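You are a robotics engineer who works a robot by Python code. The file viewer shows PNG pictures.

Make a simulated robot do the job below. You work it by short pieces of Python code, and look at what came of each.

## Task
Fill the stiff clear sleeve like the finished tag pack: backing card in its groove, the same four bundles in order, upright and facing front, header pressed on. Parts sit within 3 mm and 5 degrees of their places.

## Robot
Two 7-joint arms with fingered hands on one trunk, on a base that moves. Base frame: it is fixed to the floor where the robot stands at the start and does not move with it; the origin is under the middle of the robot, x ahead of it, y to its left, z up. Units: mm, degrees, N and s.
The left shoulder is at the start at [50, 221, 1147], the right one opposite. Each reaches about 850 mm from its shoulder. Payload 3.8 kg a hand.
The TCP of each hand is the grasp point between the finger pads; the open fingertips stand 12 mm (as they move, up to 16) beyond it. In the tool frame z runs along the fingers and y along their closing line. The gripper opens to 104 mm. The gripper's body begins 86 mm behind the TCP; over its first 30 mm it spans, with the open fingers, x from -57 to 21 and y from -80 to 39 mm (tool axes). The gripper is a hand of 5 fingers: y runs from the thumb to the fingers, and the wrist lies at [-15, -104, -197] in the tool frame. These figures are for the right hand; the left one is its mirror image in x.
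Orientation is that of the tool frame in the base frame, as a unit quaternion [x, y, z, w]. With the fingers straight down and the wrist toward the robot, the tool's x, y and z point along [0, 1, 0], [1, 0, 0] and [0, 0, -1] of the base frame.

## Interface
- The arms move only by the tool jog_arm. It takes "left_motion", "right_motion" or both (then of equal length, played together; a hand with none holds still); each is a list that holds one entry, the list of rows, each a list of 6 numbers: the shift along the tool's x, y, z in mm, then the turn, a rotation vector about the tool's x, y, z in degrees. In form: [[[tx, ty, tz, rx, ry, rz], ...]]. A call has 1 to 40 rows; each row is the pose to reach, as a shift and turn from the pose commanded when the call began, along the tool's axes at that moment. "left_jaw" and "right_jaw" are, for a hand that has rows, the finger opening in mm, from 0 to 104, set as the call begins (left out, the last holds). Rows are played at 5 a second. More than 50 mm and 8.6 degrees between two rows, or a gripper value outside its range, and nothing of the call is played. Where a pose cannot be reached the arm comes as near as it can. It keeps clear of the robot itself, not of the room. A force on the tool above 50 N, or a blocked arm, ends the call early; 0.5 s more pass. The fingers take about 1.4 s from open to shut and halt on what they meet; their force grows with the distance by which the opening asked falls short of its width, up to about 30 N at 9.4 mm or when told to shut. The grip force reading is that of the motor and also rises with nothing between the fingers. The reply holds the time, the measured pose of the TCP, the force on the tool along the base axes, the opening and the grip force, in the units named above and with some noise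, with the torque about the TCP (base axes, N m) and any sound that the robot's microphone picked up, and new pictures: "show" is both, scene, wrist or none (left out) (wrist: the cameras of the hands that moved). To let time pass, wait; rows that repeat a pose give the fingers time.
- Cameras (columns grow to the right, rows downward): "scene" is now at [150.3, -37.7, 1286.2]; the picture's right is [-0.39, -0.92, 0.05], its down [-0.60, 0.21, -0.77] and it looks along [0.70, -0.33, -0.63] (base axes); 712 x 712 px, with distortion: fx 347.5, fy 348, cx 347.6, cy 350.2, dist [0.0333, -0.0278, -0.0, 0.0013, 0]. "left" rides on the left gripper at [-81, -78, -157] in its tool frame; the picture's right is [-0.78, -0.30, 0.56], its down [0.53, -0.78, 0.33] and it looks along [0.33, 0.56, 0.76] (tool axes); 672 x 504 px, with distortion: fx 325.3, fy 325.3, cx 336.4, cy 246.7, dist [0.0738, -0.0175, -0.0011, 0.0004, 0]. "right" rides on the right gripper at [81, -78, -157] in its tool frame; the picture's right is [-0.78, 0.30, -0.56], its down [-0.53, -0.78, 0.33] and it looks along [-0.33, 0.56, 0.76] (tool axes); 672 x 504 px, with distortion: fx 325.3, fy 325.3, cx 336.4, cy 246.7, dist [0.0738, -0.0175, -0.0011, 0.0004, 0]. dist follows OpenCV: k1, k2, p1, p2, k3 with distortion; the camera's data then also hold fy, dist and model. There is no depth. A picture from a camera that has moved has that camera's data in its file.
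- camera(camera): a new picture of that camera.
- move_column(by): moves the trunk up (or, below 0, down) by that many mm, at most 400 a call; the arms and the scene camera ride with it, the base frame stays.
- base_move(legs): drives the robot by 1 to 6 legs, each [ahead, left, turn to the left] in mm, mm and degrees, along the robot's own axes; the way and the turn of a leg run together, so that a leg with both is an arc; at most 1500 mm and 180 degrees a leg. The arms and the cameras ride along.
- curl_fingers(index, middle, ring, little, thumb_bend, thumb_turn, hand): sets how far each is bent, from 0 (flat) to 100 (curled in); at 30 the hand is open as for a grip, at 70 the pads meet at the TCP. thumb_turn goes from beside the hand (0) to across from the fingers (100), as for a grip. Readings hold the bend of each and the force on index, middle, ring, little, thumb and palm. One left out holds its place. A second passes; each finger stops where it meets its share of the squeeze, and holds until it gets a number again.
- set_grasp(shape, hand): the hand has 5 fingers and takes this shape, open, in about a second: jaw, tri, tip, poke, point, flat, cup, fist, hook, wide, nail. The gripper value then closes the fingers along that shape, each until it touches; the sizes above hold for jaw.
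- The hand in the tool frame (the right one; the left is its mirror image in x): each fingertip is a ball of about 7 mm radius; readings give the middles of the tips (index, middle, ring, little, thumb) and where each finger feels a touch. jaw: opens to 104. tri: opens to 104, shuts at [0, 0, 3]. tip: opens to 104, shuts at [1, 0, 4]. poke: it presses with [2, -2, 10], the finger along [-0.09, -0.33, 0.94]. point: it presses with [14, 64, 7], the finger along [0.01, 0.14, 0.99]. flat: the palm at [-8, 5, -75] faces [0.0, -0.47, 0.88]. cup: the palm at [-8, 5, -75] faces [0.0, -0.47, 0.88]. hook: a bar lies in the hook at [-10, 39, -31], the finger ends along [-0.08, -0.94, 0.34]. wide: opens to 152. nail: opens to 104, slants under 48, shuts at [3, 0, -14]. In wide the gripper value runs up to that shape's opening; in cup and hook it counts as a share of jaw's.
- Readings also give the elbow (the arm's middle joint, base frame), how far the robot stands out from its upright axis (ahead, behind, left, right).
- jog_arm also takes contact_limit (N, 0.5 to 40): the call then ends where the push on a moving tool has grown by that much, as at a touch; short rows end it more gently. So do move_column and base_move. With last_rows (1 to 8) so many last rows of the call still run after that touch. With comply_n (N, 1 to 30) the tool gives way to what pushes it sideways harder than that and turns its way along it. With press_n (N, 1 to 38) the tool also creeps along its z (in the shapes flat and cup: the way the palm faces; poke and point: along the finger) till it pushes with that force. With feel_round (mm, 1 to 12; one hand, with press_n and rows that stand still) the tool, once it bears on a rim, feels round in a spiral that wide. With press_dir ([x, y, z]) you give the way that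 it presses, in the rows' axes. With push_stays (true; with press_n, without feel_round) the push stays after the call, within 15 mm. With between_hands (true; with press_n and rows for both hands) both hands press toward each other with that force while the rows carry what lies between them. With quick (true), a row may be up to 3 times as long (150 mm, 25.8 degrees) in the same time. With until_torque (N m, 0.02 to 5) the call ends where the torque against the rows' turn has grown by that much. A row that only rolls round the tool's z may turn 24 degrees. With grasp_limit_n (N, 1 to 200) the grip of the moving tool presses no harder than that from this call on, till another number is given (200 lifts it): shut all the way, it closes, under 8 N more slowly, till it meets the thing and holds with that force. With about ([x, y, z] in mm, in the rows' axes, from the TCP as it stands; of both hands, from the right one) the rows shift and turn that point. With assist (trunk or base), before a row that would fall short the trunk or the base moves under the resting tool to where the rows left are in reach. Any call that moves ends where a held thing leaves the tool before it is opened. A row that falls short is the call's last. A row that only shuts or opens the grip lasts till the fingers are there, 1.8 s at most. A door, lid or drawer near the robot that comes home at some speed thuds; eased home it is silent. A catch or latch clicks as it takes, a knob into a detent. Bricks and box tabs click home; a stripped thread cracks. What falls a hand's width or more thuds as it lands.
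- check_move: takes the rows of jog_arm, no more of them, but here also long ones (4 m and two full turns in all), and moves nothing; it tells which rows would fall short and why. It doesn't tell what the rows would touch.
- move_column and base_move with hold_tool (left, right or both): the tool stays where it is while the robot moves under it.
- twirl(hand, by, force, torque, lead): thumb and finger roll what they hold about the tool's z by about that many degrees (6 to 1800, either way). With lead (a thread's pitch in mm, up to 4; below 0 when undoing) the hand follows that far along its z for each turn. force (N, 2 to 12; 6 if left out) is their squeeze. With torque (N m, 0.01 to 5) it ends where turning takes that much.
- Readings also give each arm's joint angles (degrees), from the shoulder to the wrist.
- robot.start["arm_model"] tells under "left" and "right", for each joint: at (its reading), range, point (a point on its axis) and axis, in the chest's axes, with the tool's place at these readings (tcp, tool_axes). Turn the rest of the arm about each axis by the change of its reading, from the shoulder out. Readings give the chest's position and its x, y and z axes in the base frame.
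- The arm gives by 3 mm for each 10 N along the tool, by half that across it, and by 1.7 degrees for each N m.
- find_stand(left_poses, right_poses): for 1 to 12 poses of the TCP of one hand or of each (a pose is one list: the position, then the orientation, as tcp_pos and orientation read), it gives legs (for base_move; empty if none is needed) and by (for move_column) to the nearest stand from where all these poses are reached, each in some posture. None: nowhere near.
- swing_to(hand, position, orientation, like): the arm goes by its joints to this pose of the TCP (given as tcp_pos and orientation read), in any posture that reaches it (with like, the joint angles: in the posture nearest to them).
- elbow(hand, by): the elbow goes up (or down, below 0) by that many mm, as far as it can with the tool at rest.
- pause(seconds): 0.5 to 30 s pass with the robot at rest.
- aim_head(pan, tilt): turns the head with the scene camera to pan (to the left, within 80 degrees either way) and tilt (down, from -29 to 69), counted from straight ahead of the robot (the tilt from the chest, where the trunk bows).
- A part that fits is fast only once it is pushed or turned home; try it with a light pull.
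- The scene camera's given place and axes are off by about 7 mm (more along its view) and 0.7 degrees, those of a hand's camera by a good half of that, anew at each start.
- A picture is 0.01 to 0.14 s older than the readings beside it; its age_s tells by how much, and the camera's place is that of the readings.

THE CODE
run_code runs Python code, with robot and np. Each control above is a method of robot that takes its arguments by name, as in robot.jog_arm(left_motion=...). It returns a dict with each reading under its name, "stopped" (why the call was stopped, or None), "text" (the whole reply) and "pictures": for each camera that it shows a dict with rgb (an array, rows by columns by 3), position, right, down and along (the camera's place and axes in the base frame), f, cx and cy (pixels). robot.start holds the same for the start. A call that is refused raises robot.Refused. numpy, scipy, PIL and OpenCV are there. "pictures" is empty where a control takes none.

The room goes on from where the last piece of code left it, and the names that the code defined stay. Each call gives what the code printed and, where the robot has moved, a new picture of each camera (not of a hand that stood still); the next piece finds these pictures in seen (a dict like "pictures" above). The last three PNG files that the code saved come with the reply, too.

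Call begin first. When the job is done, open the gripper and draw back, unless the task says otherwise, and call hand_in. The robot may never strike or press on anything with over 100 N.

Request:
begin()

```text
The code runs in /workdir/runs/start0.
time_s: 0.0
left_tcp_pos: [570.8, 28.4, 1178.4]
left_orientation: [0.707, 0.707, 0.001, 0.0]
left_ft_force: [-0.6, -0.1, -0.2]
left_torque: [0.01, 0.01, 0.0]
left_gripper_width: 103.9
left_gripper_force: 0.1
left_shape: jaw
left_bend: [30.0, 30.0, 30.0, 30.0, 30.0, 97.0]
left_finger forces: [0.1, 0.0, 0.0, 0.0, 0.0, 0.1]
left_fingertips: [[-6.3, 58.5, 3.0], [11.5, 59.0, 4.0], [27.8, 60.1, -0.6], [43.1, 57.5, -19.0], [0.5, -59.4, 2.7]]
left_joint angles: [91.7, 6.0, -38.5, 82.1, 34.2, -115.2, 41.5]
left_elbow: [344.3, 231.6, 1136.1]
right_tcp_pos: [358.8, -473.7, 1147.4]
right_orientation: [0.707, 0.707, 0.0, 0.0]
right_ft_force: [-0.5, -1.1, 0.3]
right_torque: [0.02, -0.02, 0.03]
right_gripper_width: 103.6
right_gripper_force: 0.1
right_shape: jaw
right_bend: [30.0, 30.0, 30.0, 30.0, 30.0, 97.0]
right_finger forces: [0.0, 0.0, 0.0, 0.0, 0.0, 0.0]
right_fingertips: [[6.2, 57.7, 2.8], [-10.6, 59.1, 4.4], [-27.3, 58.9, 0.6], [-43.4, 56.7, -19.1], [-0.3, -58.3, 1.8]]
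right_joint angles: [14.7, 69.2, 49.1, 113.6, 79.5, -112.2, 8.0]
right_elbow: [79.1, -503.3, 1068.1]
trunk travel left (down, up): [-225.0, 231.0]
robot x, y, heading: [4.8, 4.5, 0.0]
stands out: [646.0, 316.0, 305.0, 564.0]
chest position: [12.1, 0.1, 1152.3]
chest axes: [[0.99, 0.0, -0.1411], [0.0, 1.0, 0.0001], [0.1411, -0.0001, 0.99]]
head pan, tilt: [-22.9, 31.9]
at 0 s; pictures: scene, right, left
```

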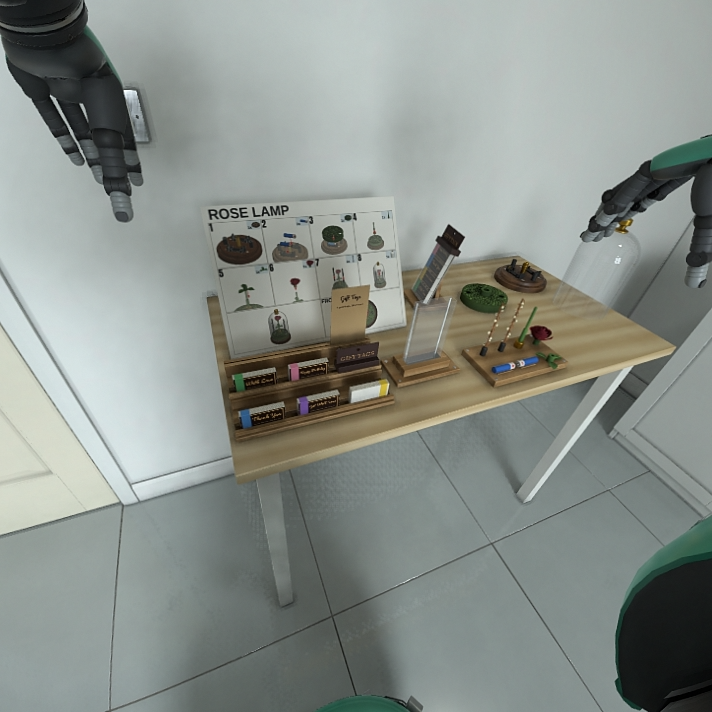

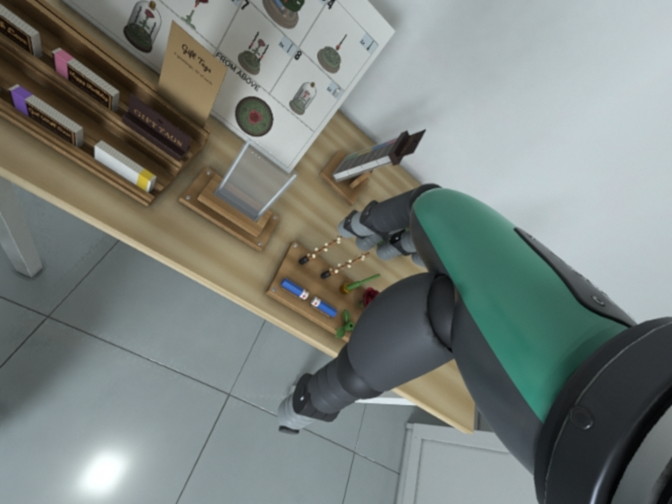

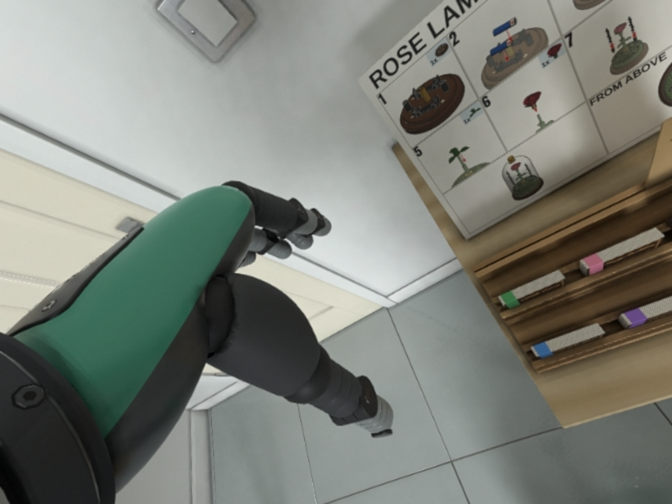

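```python
import numpy as np, cv2, time
from PIL import Image
from scipy.spatial.transform import Rotation as R
print(robot.start.keys())
print(robot.start['pictures']['scene'].keys())
for k,v in robot.start['pictures'].items():
    print(k,{a:b for a,b in v.items() if a!='rgb'})
print(robot.start['arm_model'])
def crop(pic,box,name,s=4):
    im=Image.fromarray(pic['rgb']).crop(box)
    im=im.resize((int(im.width*s),int(im.height*s)),Image.LANCZOS); im.save(name)
crop(robot.start['pictures']['scene'],(210,200,490,450),'a.png',4)
crop(robot.start['pictures']['right'],(0,0,450,300),'b.png',3)
```

```text
dict_keys(['stopped', 'text', 'time_s', 'left_tcp_pos', 'left_orientation', 'left_ft_force', 'left_torque', 'left_gripper_width', 'left_gripper_force', 'left_shape', 'left_bend', 'left_finger forces', 'left_fingertips', 'left_joint angles', 'left_elbow', 'right_tcp_pos', 'right_orientation', 'right_ft_force', 'right_torque', 'right_gripper_width', 'right_gripper_force', 'right_shape', 'right_bend', 'right_finger forces', 'right_fingertips', 'right_joint angles', 'right_elbow', 'trunk travel left (down, up)', 'robot x, y, heading', 'stands out', 'chest position', 'chest axes', 'head pan, tilt', 'pictures', 'arm_model'])
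dict_keys(['position', 'right', 'down', 'along', 'f', 'cx', 'cy', 'fy', 'dist', 'model', 'age_s', 'rgb'])
scene {'position': array([ 150.3,  -37.7, 1286.2]), 'right': array([-0.3857, -0.921 ,  0.0548]), 'down': array([-0.6019,  0.2061, -0.7715]), 'along': array([ 0.6993, -0.3305, -0.6338]), 'f': 347.5, 'cx': 347.6, 'cy': 350.2, 'fy': 348.0, 'dist': array([ 0.0333, -0.0278, -0.    ,  0.0013,  0.    ]), 'model': 'radial', 'age_s': 0.124}
right {'position': array([ 278.1, -391.8, 1304.7]), 'right': array([ 0.296 , -0.7765,  0.5562]), 'down': array([-0.7778, -0.5339, -0.3316]), 'along': array([ 0.5544, -0.3345, -0.7621]), 'f': 325.3, 'cx': 336.4, 'cy': 246.7, 'fy': 325.3, 'dist': array([ 0.0738, -0.0175, -0.0011,  0.0004,  0.    ]), 'model': 'radial', 'age_s': 0.135}
left {'position': array([ 493.1,  -53.4, 1335.8]), 'right': array([-0.2955, -0.776 , -0.5572]), 'down': array([-0.7776,  0.5341, -0.3316]), 'along': array([ 0.555 ,  0.3354, -0.7613]), 'f': 325.3, 'cx': 336.4, 'cy': 246.7, 'fy': 325.3, 'dist': array([ 0.0738, -0.0175, -0.0011,  0.0004,  0.    ]), 'model': 'radial', 'age_s': 0.106}
{'left': {'at': [91.75, 6.02, -38.53, 82.1, 34.25, -115.17, 41.46], 'range': [[-66.0, 170.0], [-23.0, 147.0], [-147.0, 147.0], [2.0, 144.0], [-164.0, 164.0], [-115.0, 115.0], [-172.0, 172.0]], 'point': [[39.7, 152.2, 0.2], [39.7, 221.2, 0.2], [126.8, 230.4, 2.9], [331.2, 233.6, 32.3], [378.8, 176.3, 112.0], [418.3, 42.6, 286.1], [457.3, 42.6, 247.3]], 'axis': [[0.0, -1.0, 0.0001], [-0.0307, 0.0001, 0.9995], [-0.994, -0.1049, -0.0306], [0.1012, -0.778, -0.62], [-0.1775, 0.5991, -0.7807], [-0.4672, -0.7495, -0.469], [-0.7084, 0.0001, 0.7058]], 'slides': [False, False, False, False, False, False, False], 'tcp': [549.6, 27.6, 105.6], 'tool_axes': [[0.0, 1.0, -0.0001], [0.99, 0.0, 0.1411],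 [0.1411, -0.0001, -0.99]]}, 'right': {'at': [14.67, 69.22, 49.08, 113.61, 79.47, -112.15, 7.98], 'range': [[-66.0, 170.0], [-23.0, 147.0], [-147.0, 147.0], [2.0, 144.0], [-164.0, 164.0], [-115.0, 115.0], [-172.0, 172.0]], 'point': [[39.7, -151.9, 0.2], [39.7, -221.0, 0.3], [47.6, -302.9, -29.8], [79.4, -501.9, -74.8], [127.1, -516.9, 22.1], [212.0, -488.2, 226.3], [250.9, -488.2, 187.5]], 'axis': [[0.0, -1.0, 0.0001], [-0.9673, 0.0, -0.2535], [0.0899, -0.935, -0.3431], [-0.8862, -0.2323, 0.4008], [0.3804, 0.1288, 0.9158], [0.098, -0.9903, 0.0986], [0.7083, -0.0002, -0.7059]], 'slides': [False, False, False, False, False, False, False], 'tcp': [343.2, -473.2, 45.7], 'tool_axes': [[0.0001, 1.0, -0.0002], [0.99, 0.0, 0.1408], [0.1408, -0.0002, -0.99]]}}
at 0 s; pictures: a.png, b.png
```

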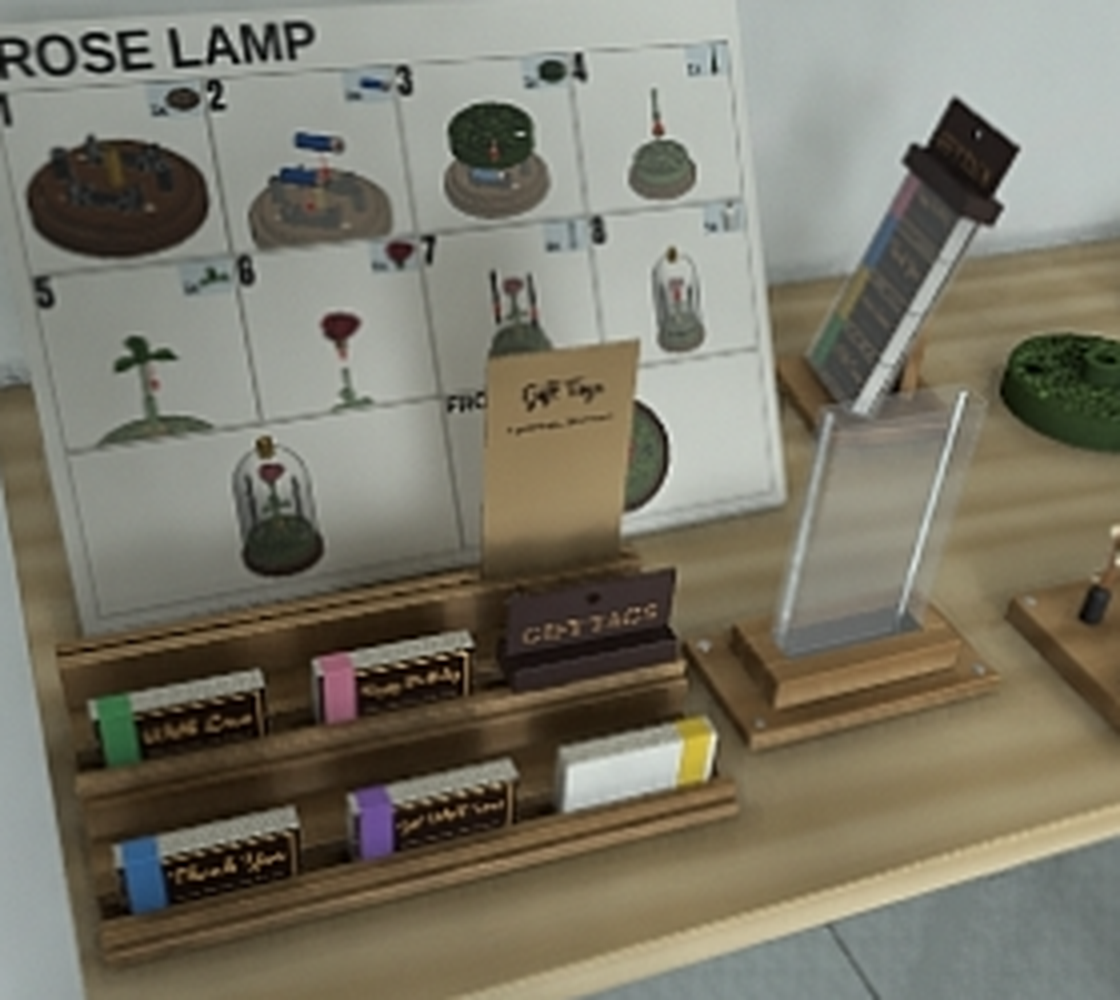

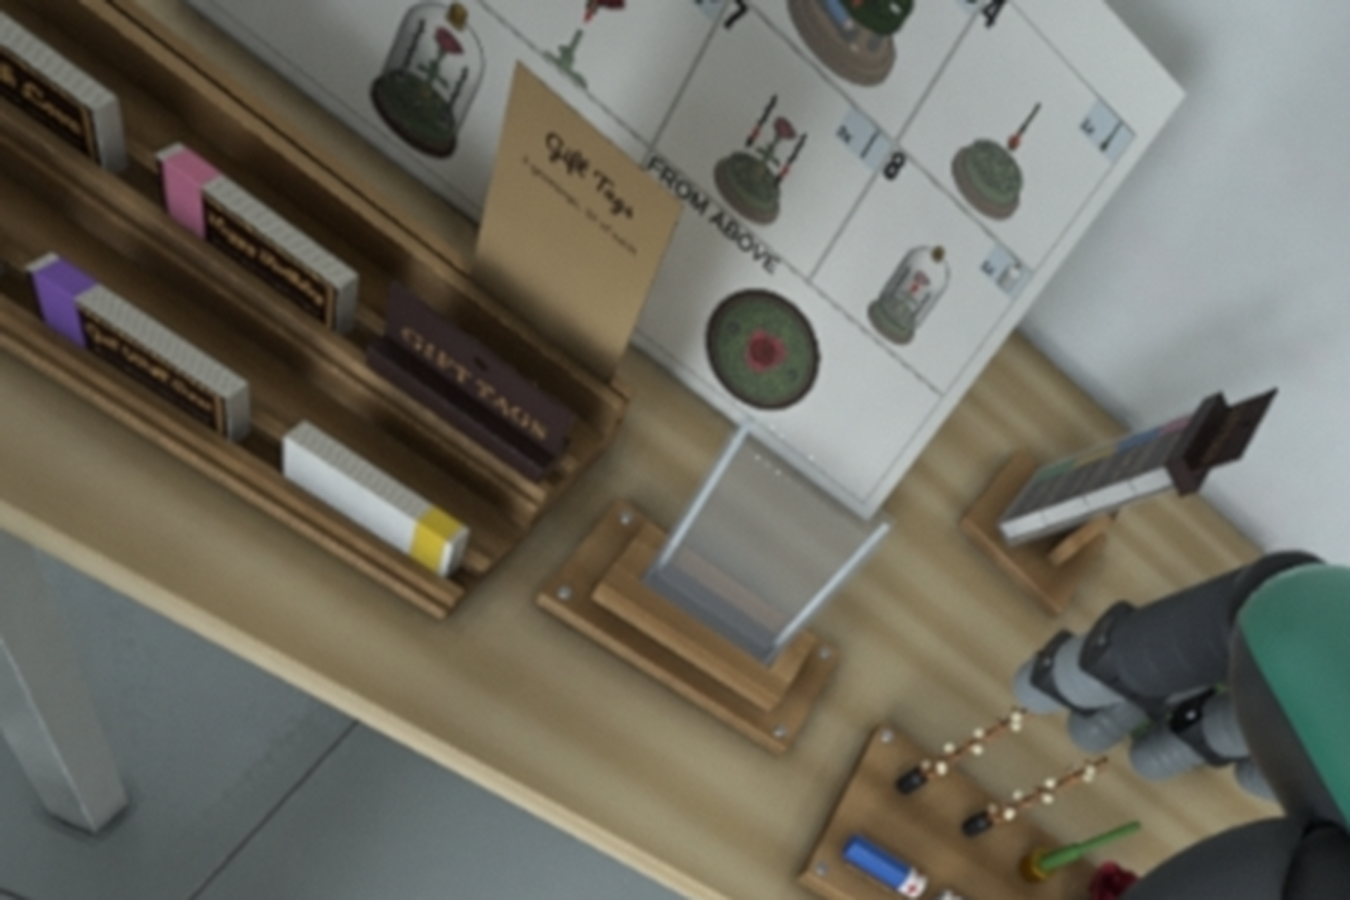

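```python
def Kof(p): return np.array([[p['f'],0,p['cx']],[0,p.get('fy',p['f']),p['cy']],[0,0,1.]])
def Rof(p):
    M=np.array([p['right'],p['down'],p['along']]).T
    u,s,vt=np.linalg.svd(M); return u@vt
def ray(p,uv):
    n=cv2.undistortPoints(np.array([[uv]],float),Kof(p),np.array(p['dist'],float))[0,0]
    d=Rof(p)@np.array([n[0],n[1],1.]); return np.array(p['position'],float),d/np.linalg.norm(d)
def proj(p,X):
    X=np.atleast_2d(np.array(X,float))
    c=(X-p['position'])@Rof(p)
    uv,_=cv2.projectPoints(c,np.zeros(3),np.zeros(3),Kof(p),np.array(p['dist'],float))
    return uv[:,0,:]
def tri(obs):
    A=np.zeros((3,3));b=np.zeros(3);rs=[]
    for p,uv in obs:
        o,d=ray(p,uv);M=np.eye(3)-np.outer(d,d);A+=M;b+=M@o;rs.append((o,M))
    X=np.linalg.solve(A,b)
    return X,[round(float(np.linalg.norm(M@(X-o))),1) for o,M in rs]
def onz(p,uv,z):
    o,d=ray(p,uv);return o+d*(z-o[2])/d[2]
S0=robot.start['pictures']['scene'];R0=robot.start['pictures']['right'];L0=robot.start['pictures']['left']
a=lambda x,y:(210+(x+.5)/4-.5,200+(y+.5)/4-.5)
b=lambda x,y:((x+.5)/3-.5,(y+.5)/3-.5)
np.set_printoptions(precision=1,suppress=True,linewidth=150)
pts={'screwFL':(a(760,722),b(563,593)),'screwFR':(a(980,670),b(779,732)),'screwBL':(a(705,647),b(626,518)),
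'cardTL':(a(489,359),b(519,62)),'cardTR':(a(640,339),b(682,205)),
'hdrTL':(a(510,592),b(393,285)),'hdrTR':(a(676,568),b(573,415)),
'slvTL':(a(828,408),b(746,428)),'slvTR':(a(965,393),b(886,526)),
'yelTFL':(a(560,760),b(284,437)),'pinkTFL':(a(314,668),b(158,160)),
'purpTFL':(a(350,800),b(30,272)),'refTopR':(a(1020,148),b(1277,390)),
'rackFR':(a(737,812),b(445,618))}
for k,(s,r) in pts.items(): print(k,*tri([(S0,s),(R0,r)]))
```

```text
screwFL [ 550.2 -343.3  816.8] [0.3, 0.3]
screwFR [ 548.5 -472.4  814.4] [0.3, 0.3]
screwBL [ 610.8 -344.7  815.2] [0.3, 0.3]
cardTL [ 647.7 -234.3  982.7] [0.1, 0.1]
cardTR [ 644.6 -305.7  982.6] [0.1, 0.1]
hdrTL [ 592.6 -227.1  894.2] [2.0, 2.0]
hdrTR [ 590.9 -308.4  891. ] [0.1, 0.1]
slvTL [ 584.9 -373.1  966. ] [2.7, 2.7]
slvTR [ 585.6 -445.4  963.6] [0.9, 0.9]
yelTFL [ 527.1 -226.9  850.4] [2.7, 2.7]
pinkTFL [ 592.3 -137.   874.4] [3.2, 3.2]
purpTFL [ 530.  -134.9  854.3] [4.3, 4.3]
refTopR [ 758.1 -585.3 1019.5] [21.3, 21.3]
rackFR [ 509.6 -309.7  807.5] [0.1, 0.1]
at 0 s; pictures: none, as the robot has not moved
```

```python
src='''
import numpy as np, cv2, time, pickle
from PIL import Image, ImageDraw
from scipy.spatial.transform import Rotation as R, Slerp
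from scipy.optimize import least_squares
DOWN=R.from_matrix(np.array([[0,1,0],[1,0,0],[0,0,-1.]]).T)
def Rz(d): return R.from_euler('z',d,degrees=True)
def Ry(d): return R.from_euler('y',d,degrees=True)
def Rx(d): return R.from_euler('x',d,degrees=True)
def meas(r,h): return np.array(r[h+'_tcp_pos'],float),R.from_quat(r[h+'_orientation'])
def sync(h,r=None):
    r=r or ST['last']; CMD[h]=meas(r,h)
def rows_for(h,way,step=30,astep=6,hold=0):
    p0,r0=CMD[h]; rows=[]; pp,rp=p0,r0
    for p,r in way:
        p=np.array(p,float); r=rp if r is None else r
        dv=(rp.inv()*r).as_rotvec()
        n=int(max(1,np.ceil(np.linalg.norm(p-pp)/step-1e-6),np.ceil(np.degrees(np.linalg.norm(dv))/astep-1e-6)))
        for i in range(1,n+1):
            pi=pp+(p-pp)*i/n; ri=rp*R.from_rotvec(dv*i/n)
            rows.append([float(x) for x in list(r0.inv().apply(pi-p0))+list((r0.inv()*ri).as_rotvec(degrees=True))])
        pp,rp=p,r
    rows+= [rows[-1]]*hold
    return rows,(pp,rp)
def brief(r,h):
    p,q=meas(r,h); e=(q*CMD[h][1].inv()).as_rotvec(degrees=True)
    print(h,'t',r['time_s'],'pos',p,'err',p-CMD[h][0],'rerr',e,'F',r[h+'_ft_force'],'w',r[h+'_gripper_width'],'gf',r[h+'_gripper_force'],'ff',r.get(h+'_finger forces'),'stop',r['stopped'])
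def go(h,way,step=30,astep=6,hold=0,jaw=None,quiet=False,**kw):
    if isinstance(way,tuple): way=[way]
    rows,end=rows_for(h,way,step,astep,hold)
    assert len(rows)<=40,len(rows)
    a={h+'_motion':[rows]}
    if jaw is not None: a[h+'_jaw']=float(jaw)
    r=robot.jog_arm(**a,**kw); ST['last']=r
    CMD[h]=end
    if not quiet or r['stopped']: brief(r,h)
    if r['stopped']: sync(h,r)
    return r
def rel(h,d,**kw): return go(h,(CMD[h][0]+np.array(d,float),CMD[h][1]),**kw)
def chk(h,way,step=40,astep=8):
    if isinstance(way,tuple): way=[way]
    rows,end=rows_for(h,way,step,astep)
    r=robot.check_move(**{h+'_motion':[rows]}); return r
def snap(cam,name=None):
    r=robot.camera(camera=cam); p=r['pictures'][cam]
    if name: PICS[name]=p
    return p
'''
ST={'last':robot.start};CMD={};PICS={'S0':S0,'R0':R0,'L0':L0}
exec(src)
sync('left');sync('right')
AM=robot.start['arm_model']
def fk_chest(h,q):
    m=AM[h];T=np.eye(4);pts=[]
    for i in range(7):
        ax=np.array(m['axis'][i]);ax=ax/np.linalg.norm(ax);pt=np.array(m['point'][i])
        Ri=R.from_rotvec(ax*np.radians(q[i]-m['at'][i])).as_matrix()
        Ti=np.eye(4);Ti[:3,:3]=Ri;Ti[:3,3]=pt-Ri@pt
        pts.append(T[:3,:3]@pt+T[:3,3]);T=T@Ti
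    return T[:3,:3]@np.array(m['tcp'])+T[:3,3],T[:3,:3]@np.array(m['tool_axes']).T,np.array(pts)
def chest(r=None):
    r=r or ST['last'];return np.array(r['chest position']),np.array(r['chest axes']).T
def ik(h,p,rot,q0,ch=None,margin=3):
    c,A=ch or chest()
    pc=A.T@(np.array(p)-c);Rc=A.T@rot.as_matrix()
    rg=np.array(AM[h]['range']);lo=rg[:,0]+margin;hi=rg[:,1]-margin
    def f(q):
        P,M,_=fk_chest(h,q)
        return np.r_[P-pc,200*R.from_matrix(M@Rc.T).as_rotvec(),0.002*(q-q0)]
    s=least_squares(f,np.clip(q0,lo+.1,hi-.1),bounds=(lo,hi),max_nfev=60)
    return s.x,np.linalg.norm(s.fun[:6])
c,A=chest()
for h in('left','right'):
    P,M,pts=fk_chest(h,robot.start[h+'_joint angles']);print(A@P+c);print(pts@A.T+c)
r=chk('right',([585,-410,1100],DOWN));print(r['text'])
r=chk('right',([530,-50,850],DOWN));print(r['text'])
for yaw in (-180,-135,-90,90,135):
    r=robot.find_stand(right_poses=[[530,-260,850]+list((Rz(yaw)*DOWN).as_quat())]);print(yaw,r['text'])
```

```text
[ 571.1   27.7 1179. ]
[[  51.4  152.3 1146.9]
 [  51.4  221.3 1146.9]
 [ 138.   230.5 1137.2]
 [ 344.5  233.6 1137.3]
 [ 403.   176.3 1209.5]
 [ 466.7   42.7 1376.3]
 [ 499.8   42.7 1332.3]]
[ 358.1 -473.1 1149.1]
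[[  51.4 -151.8 1146.9]
 [  51.4 -220.9 1147. ]
 [  55.  -302.8 1116. ]
 [  80.2 -501.8 1066.9]
 [ 141.  -516.8 1156.2]
 [ 253.7 -488.3 1346.4]
 [ 286.8 -488.2 1302.5]]
every row is in reach
right fingertips at the last pose, as now bent (base frame): [[641.0, -404.0, 1099.0], [642.0, -421.0, 1098.0], [642.0, -438.0, 1102.0], [641.0, -453.0, 1121.0], [524.0, -410.0, 1100.0]]
every row is in reach
right fingertips at the last pose, as now bent (base frame): [[586.0, -44.0, 849.0], [587.0, -61.0, 848.0], [587.0, -78.0, 852.0], [585.0, -93.0, 871.0], [469.0, -50.0, 850.0]]
-180 legs: [[75.0, 0.0, 0.0]]
by: -100.0
-135 legs: [[75.0, 0.0, 0.0]]
by: 0.0
-90 legs: []
by: 0.0
90 legs: []
by: -100.0
135 legs: [[75.0, -75.0, 0.0]]
by: 0.0
at 0 s; pictures: scene
```

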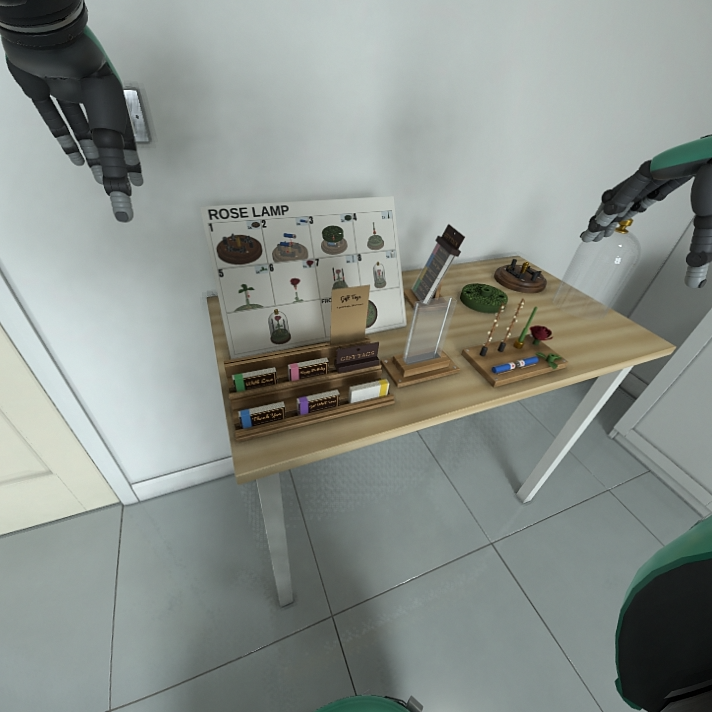

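```python
print('posterTR',tri([(S0,(394,197)),(R0,(394,31))]))
print('posterTL',tri([(S0,(202,207)),(L0,(359,79))]))
print('posterBL',tri([(S0,(231,359)),(L0,(467,239))]))
print('posterBR',tri([(S0,(406,326)),(R0,(289,171))]))
print('tableFL',tri([(S0,(236,478)),(L0,(563,427))]))
print('tableBL',tri([(S0,(207,297)),(L0,(392,146))]))
print('tableFR',tri([(S0,(673,347)),(R0,(472,432))]))
print('refbase',tri([(S0,a(778,365)),(R0,b(963,523))]))
print('refTopL',tri([(S0,a(955,98)),(R0,b(1277,390))]))
print('reftop',tri([(S0,a(1020,148)),(R0,b(1255,452))]))
print('twigs',tri([(S0,(502,306)),(R0,b(1025,712))]),tri([(S0,(523,299)),(R0,b(1105,762))]))
print('dome base',onz(S0,(585,310),805))
print('moss',onz(S0,(484,296),830))
```

```text
posterTR (array([ 857.2, -457.6, 1064.6]), [2.4, 2.4])
posterTL (array([ 906.8,  -53.4, 1053.4]), [5.6, 5.6])
posterBL (array([746.1, -47.6, 794.3]), [2.5, 2.5])
posterBR (array([ 721.2, -456.3,  808.6]), [3.6, 3.6])
tableFL (array([469.8, -14. , 791.9]), [2.9, 2.9])
tableBL (array([1040.8,  -26.3,  779.9]), [2.6, 2.6])
tableFR (array([  455.8, -1079.6,   779.7]), [0.3, 0.3])
refbase (array([ 777.9, -500.1,  838.5]), [27.4, 27.4])
refTopL (array([ 842.8, -612.7,  995.4]), [1.9, 1.9])
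reftop (array([ 774.8, -609.3,  993.2]), [4.8, 4.8])
twigs (array([ 561.7, -554. ,  939.8]), [1.6, 1.6]) (array([ 560.2, -602.7,  946.8]), [1.1, 1.1])
dome base [ 630.6 -960.7  805. ]
moss [ 744.4 -705.4  830. ]
at 0 s; pictures: none, as the robot has not moved
```

```python
r=robot.base_move(legs=[[65,-200,0]]);ST['last']=r;print(r['text'])
sync('left');sync('right')
r=robot.aim_head(pan=-12,tilt=35);ST['last']=r;PICS['S1']=r['pictures']['scene']
crop(PICS['S1'],(150,180,550,480),'a.png',3)
```

```text
time_s: 2.3
left_tcp_pos: [633.8, -175.7, 1179.3]
left_orientation: [0.709, 0.705, 0.0, 0.0]
left_ft_force: [0.2, 0.6, -0.4]
left_torque: [-0.05, -0.02, -0.01]
left_gripper_width: 103.9
left_gripper_force: 0.1
left_shape: jaw
left_bend: [30.0, 30.0, 30.0, 30.0, 30.0, 97.0]
left_finger forces: [0.0, 0.1, 0.0, 0.0, 0.0, 0.1]
left_fingertips: [[-6.3, 58.5, 3.0], [11.5, 59.0, 4.0], [27.8, 60.1, -0.6], [43.1, 57.5, -19.0], [0.5, -59.4, 2.7]]
left_joint angles: [91.7, 6.0, -38.5, 82.1, 34.3, -115.2, 41.5]
left_elbow: [408.0, 32.1, 1138.3]
right_tcp_pos: [418.3, -674.5, 1148.6]
right_orientation: [0.709, 0.706, 0.0, 0.0]
right_ft_force: [0.7, -0.3, -0.2]
right_torque: [-0.02, -0.02, 0.02]
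right_gripper_width: 103.6
right_gripper_force: 0.1
right_shape: jaw
right_bend: [30.0, 30.0, 30.0, 30.0, 30.0, 97.0]
right_finger forces: [0.0, 0.0, 0.0, 0.0, 0.1, 0.0]
right_fingertips: [[6.2, 57.7, 2.8], [-10.6, 59.1, 4.4], [-27.3, 58.9, 0.6], [-43.4, 56.7, -19.1], [-0.3, -58.3, 1.8]]
right_joint angles: [14.7, 69.2, 49.1, 113.6, 79.5, -112.1, 8.0]
right_elbow: [141.6, -704.2, 1066.8]
trunk travel left (down, up): [-225.0, 231.0]
robot x, y, heading: [63.3, -198.4, -0.5]
stands out: [646.0, 376.0, 347.0, 563.0]
chest position: [74.0, -198.0, 1153.2]
chest axes: [[0.99, -0.0054, -0.1406], [0.0054, 1.0, -0.0007], [0.1406, -0.0001, 0.9901]]
head pan, tilt: [-22.9, 31.9]
at 3 s; pictures: scene, right, left, a.png
```

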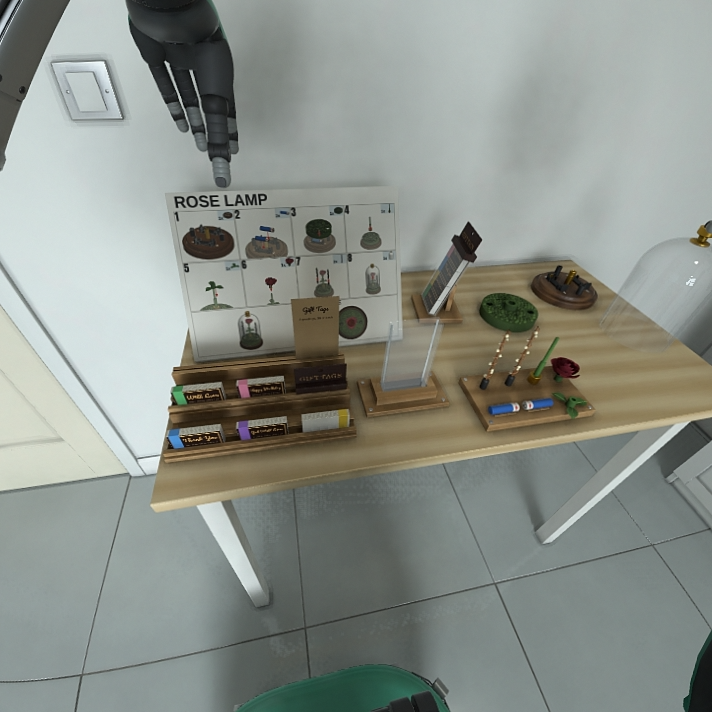

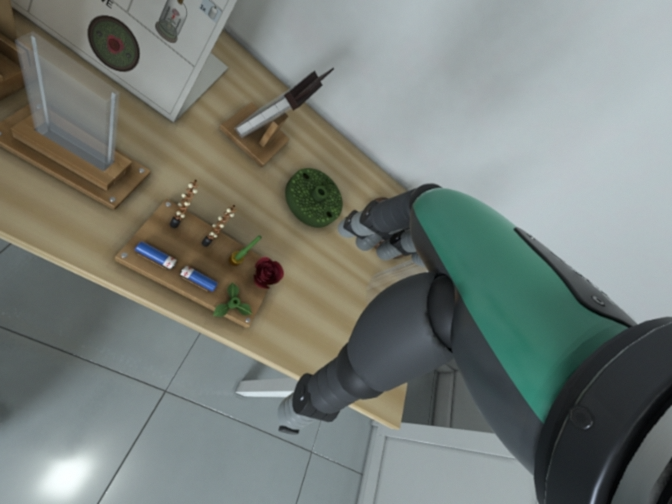

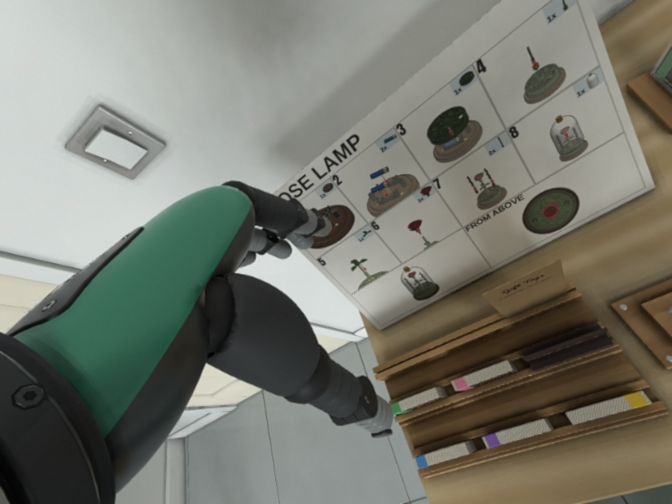

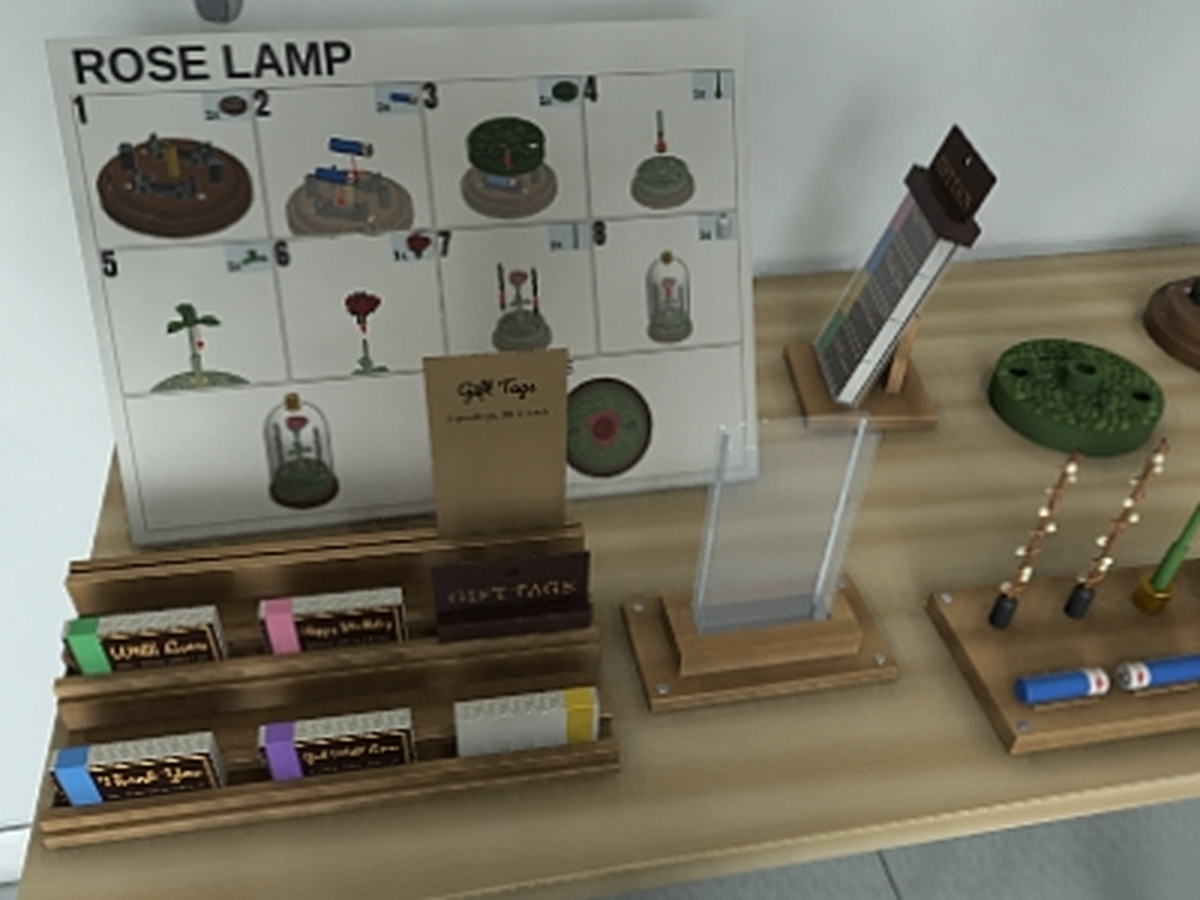

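```python
# camera in tool frame from start data
CT={}
for h,P in(('right',R0),('left',L0)):
    p,q=meas(robot.start,h)
    CT[h]=(q.inv().apply(P['position']-p),q.inv().as_matrix()@Rof(P));print(h,CT[h][0]);print(np.round(CT[h][1]*100,1))
def vcam(h,p,rot):
    base=dict(R0 if h=='right' else L0);M=rot.as_matrix()@CT[h][1]
    base.update(position=np.array(p)+rot.apply(CT[h][0]),right=M[:,0],down=M[:,1],along=M[:,2]);return base
for p,rot in [([600,-480,1120],Rz(-20)*DOWN),([620,-470,1100],Rz(-35)*DOWN),([640,-480,1090],Rz(-45)*DOWN),([660,-490,1090],Rz(-60)*DOWN)]:
    c=vcam('right',p,rot);print(p,c['position'],proj(c,[[810,-610,995],[790,-530,830],[585,-410,965]]).ravel(),ik('right',p,rot,np.array(ST['last']['right_joint angles'])))
r=go('left',([520,60,1170],DOWN))
r=go('right',([560,-480,1120],DOWN),show='wrist');PICS['R1']=r['pictures']['right']
```

```text
right [  81.9  -80.7 -157.3]
[[-77.7 -53.4 -33.4]
 [ 29.6 -77.8  55.4]
 [-55.6  33.2  76.2]]
left [ -81.6  -77.5 -157.6]
[[-77.7  53.4  33.4]
 [-29.6 -77.8  55.4]
 [ 55.6  33.1  76.3]]
[600, -480, 1120] [ 552.2 -375.4 1277.3] [367.1 182.1 262.  226.1 157.2 347.9] (array([-28.7, 123.7,  54.2, 105.7,  85.9, -76.1,  64. ]), np.float64(0.00011654183816512419))
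[620, -470, 1100] [ 600.9 -356.6 1257.3] [349.2 155.6 243.  220.4 181.2 395.2] (array([-28.1, 135.2,  46.6, 101.1,  87.8, -76.2,  81.4]), np.float64(0.002407557075781938))
[640, -480, 1090] [ 640.8 -365.  1247.3] [325.8 145.  220.1 225.7 187.7 443.6] (array([-32.1, 140. ,  46.3,  94.4,  88.2, -79. ,  88.4]), np.float64(0.0029715708969184013))
[660, -490, 1090] [ 690.6 -379.2 1247.3] [284.1 138.6 187.6 240.6 219.7 490.7] (array([-43.1, 143. ,  56.6,  83.3,  84. , -91.2,  96.7]), np.float64(0.0001652619543205148))
left t 5.8 pos [ 521.5   56.8 1171.7] err [ 1.5 -3.2  1.7] rerr [ 0.   0.  -0.3] F [-0.1, -1.2, 0.3] w 103.9 gf 0.0 ff [0.1, 0.0, 0.1, 0.1, 0.0, 0.0] stop None
right t 8.3 pos [ 560.5 -481.  1120.1] err [ 0.5 -1.   0.1] rerr [ 0.   0.2 -0.2] F [0.3, -0.2, 0.7] w 103.7 gf 0.1 ff [0.0, 0.0, 0.0, 0.0, 0.0, 0.1] stop None
at 8 s; pictures: scene, right, left
```

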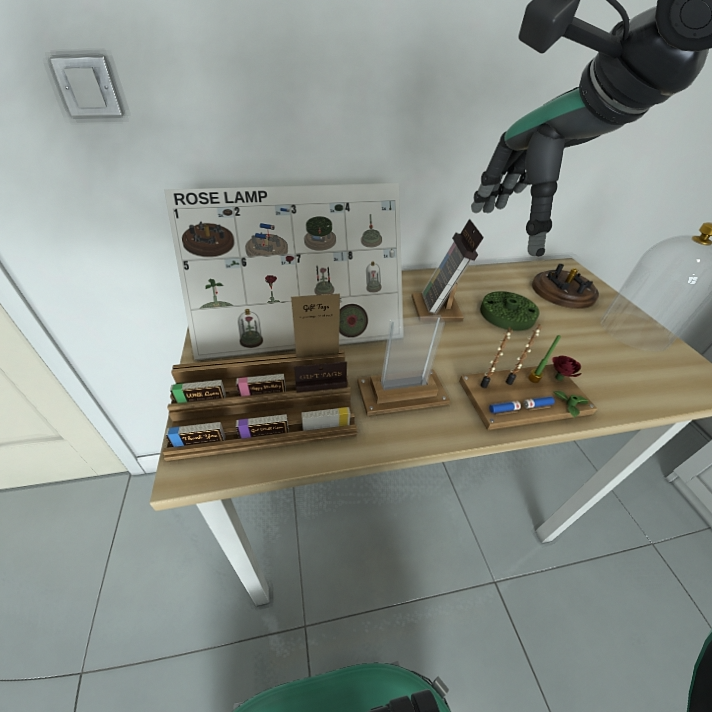

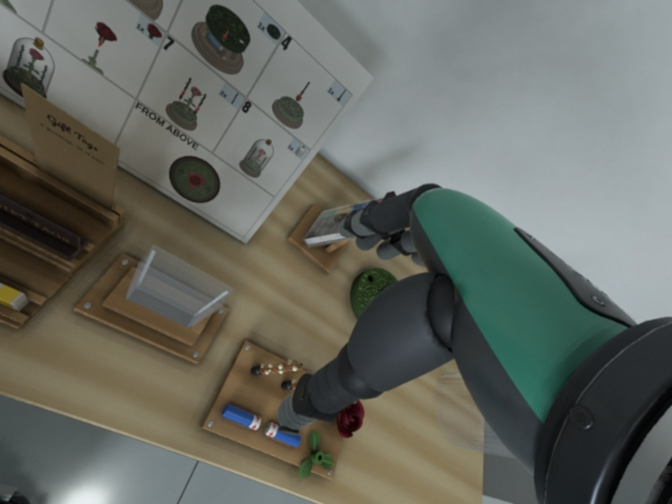

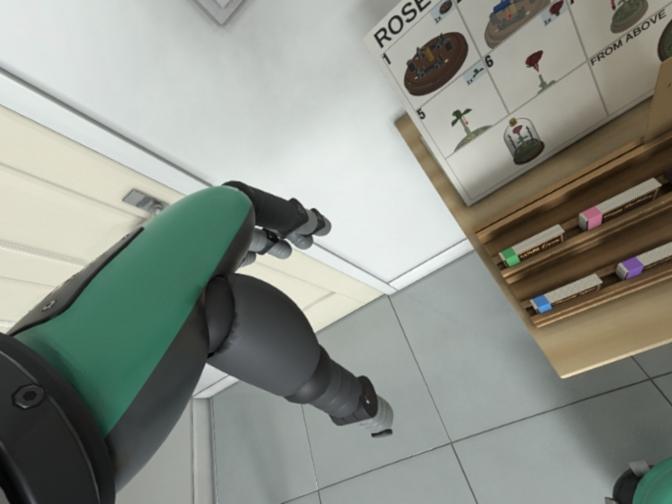

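```python
r=go('right',([655,-490,1080],Rz(-55)*DOWN),show='wrist',hold=2);PICS['R2']=snap('right')
print(r['right_joint angles'],r['right_elbow'])
crop(PICS['R2'],(150,90,400,280),'a.png',5)
for i in range(5):
    r=robot.camera(camera='right');print(r.get('right_tcp_pos'),r.get('right_orientation'),r['pictures']['right']['position'],r['pictures']['right']['along']*1000)
```

```text
right t 10.9 pos [ 653.9 -491.3 1081.1] err [-1.1 -1.3  1.1] rerr [ 0.1 -0.1  0. ] F [-0.1, 0.9, -0.6] w 103.7 gf 0.0 ff [0.1, 0.0, 0.0, 0.0, 0.1, 0.0] stop None
[-39.0, 141.5, 51.0, 87.9, 85.7, -85.2, 94.5] [298.6, -585.8, 1298.3]
None None [ 677.7 -381.9 1237.7] [  47.  -643.5 -763.9]
None None [ 677.7 -381.9 1237.7] [  47.  -643.5 -763.9]
None None [ 677.7 -381.9 1237.7] [  47.  -643.5 -763.9]
None None [ 677.7 -381.9 1237.7] [  47.  -643.5 -763.9]
None None [ 677.7 -381.9 1237.7] [  47.  -643.5 -763.9]
at 11 s; pictures: scene, right, a.png
```

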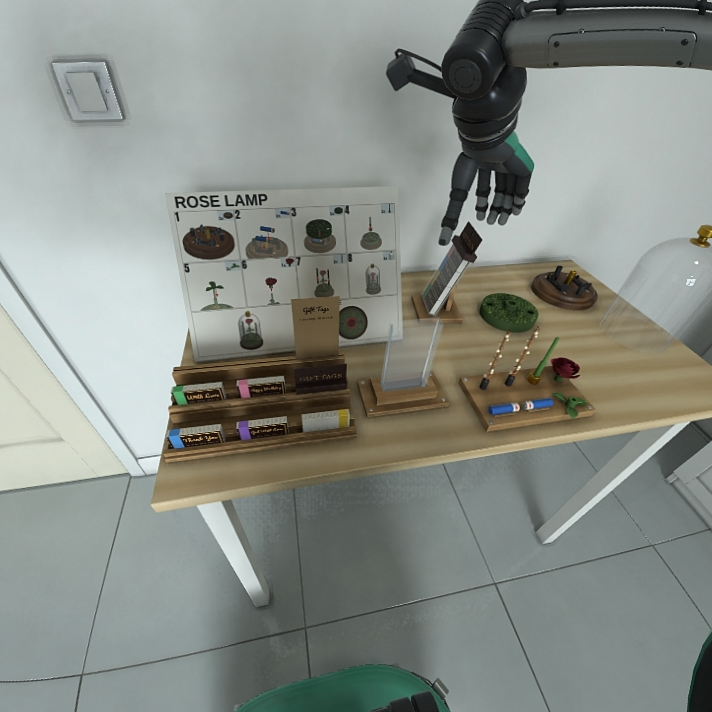

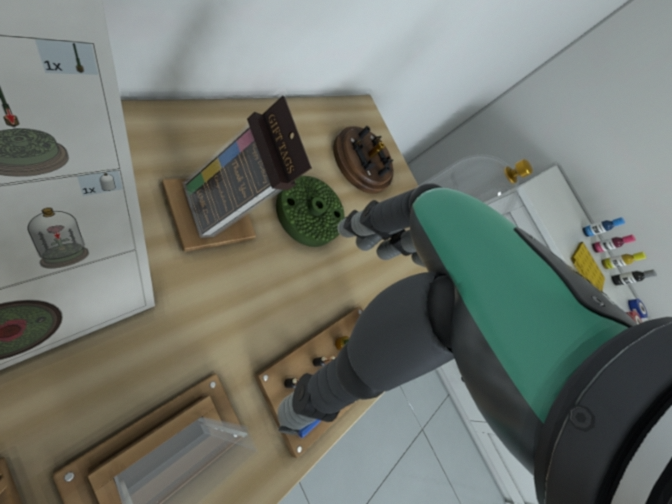

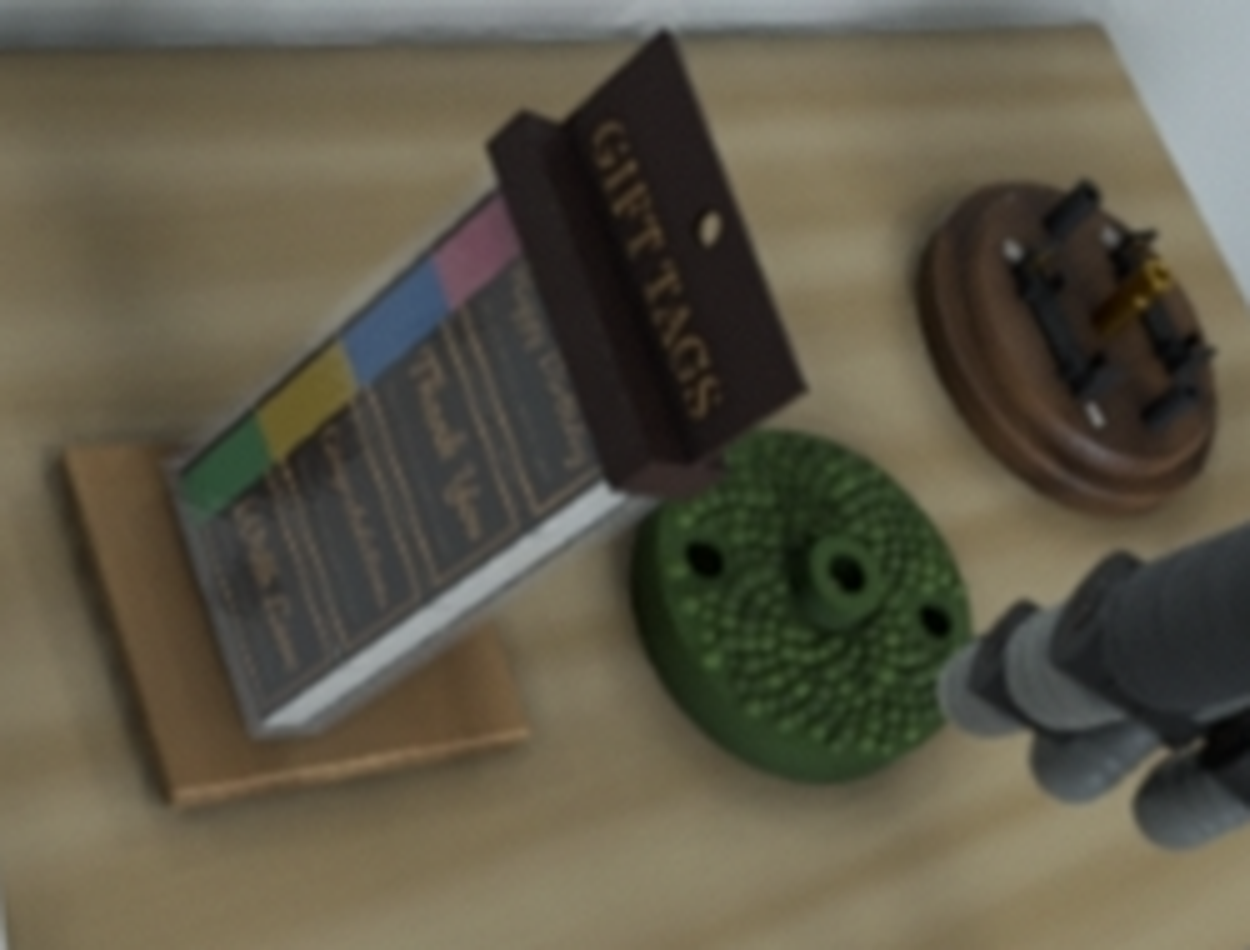

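```python
print('dome knob',tri([(S0,(623,224)),(PICS['S1'],(707,229)),(PICS['R2'],(523,168))]))
c5=lambda x,y:(150+(x+.5)/5-.5,90+(y+.5)/5-.5)
s1=lambda x,y:(150+(x+.5)/3-.5,180+(y+.5)/3-.5)
print('hdr TL',tri([(S0,a(955,98)),(PICS['S1'],s1(955,124)),(PICS['R2'],c5(665,30))]))
print('hdr TR',tri([(S0,a(1020,148)),(PICS['S1'],s1(997,180)),(PICS['R2'],c5(806,388))]))
print('bot R',tri([(PICS['S1'],s1(837,402)),(PICS['R2'],c5(262,728))]))
q0=np.array(ST['last']['right_joint angles'])
for p,rot in [([600,-760,1100],Rz(30)*Ry(-20)*DOWN),([640,-780,1110],Rz(40)*Ry(-25)*DOWN),([640,-780,1110],Rz(20)*Ry(-30)*DOWN),([680,-790,1100],Rz(45)*Ry(-30)*DOWN)]:
    c=vcam('right',p,rot);print(p,c['position'],proj(c,[[810,-610,995],[800,-560,830]]).ravel(),ik('right',p,rot,q0))
```

```text
dome knob (array([ 675.4, -999.6, 1024.3]), [6.7, 3.9, 3.3])
hdr TL (array([ 867.6, -631.2,  983.5]), [2.6, 1.0, 2.4])
hdr TR (array([ 781.1, -616.9,  984.8]), [1.6, 0.2, 1.6])
bot R (array([ 795.1, -547.8,  807.3]), [1.8, 1.8])
[600, -760, 1100] [ 446.8 -753.9 1220.2] [290.2 188.6 210.  234.9] (array([-21.7, 104.7,  29.8,  59. , 150. , -63.8, -62.9]), np.float64(0.005083606627585186))
[640, -780, 1110] [ 480.4 -807.  1218.5] [275.9 215.9 196.9 262.7] (array([105.4,  53.5, -43.5,  11. , 100.5, -91.6, -77.6]), np.float64(9.682339586858093))
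[640, -780, 1110] [ 472.4 -753.8 1205.9] [204.5 200.9 110.  266.7] (array([-28.7, 103.2,  36.1,  58.6, 155. , -50.5, -62.9]), np.float64(0.009057394735819286))
[680, -790, 1100] [ 517.1 -837.1 1195.9] [257.9 225.8 174.8 279.8] (array([-63. , 119.6,  68.1,  24.6, 161. , -76.6, -82.2]), np.float64(45.36513110140697))
at 11 s; pictures: none, as the robot has not moved
```

```python
way=[([600,-620,1120],Rz(-10)*Ry(-10)*DOWN),([630,-790,1100],Rz(22)*Ry(-30)*DOWN)]
print(chk('right',way)['text'])
r=go('right',way,hold=2);PICS['R3']=snap('right')
print(r['right_joint angles'],r['right_elbow'])
crop(PICS['R3'],(50,130,300,320),'a.png',5)
```

```text
every row is in reach
right fingertips at the last pose, as now bent (base frame): [[676.0, -767.0, 1127.0], [683.0, -782.0, 1126.0], [688.0, -798.0, 1130.0], [683.0, -816.0, 1145.0], [583.0, -810.0, 1069.0]]
right t 14.5 pos [ 630.2 -792.5 1100.4] err [ 0.2 -2.5  0.4] rerr [-0.2 -0.  -0. ] F [0.1, -0.1, 0.1] w 103.7 gf 0.1 ff [0.1, 0.1, 0.0, 0.0, 0.0, 0.0] stop None
[-35.1, 101.9, 43.1, 55.1, 155.2, -54.8, -66.5] [180.9, -703.3, 1191.3]
at 14 s; pictures: scene, right, a.png
```

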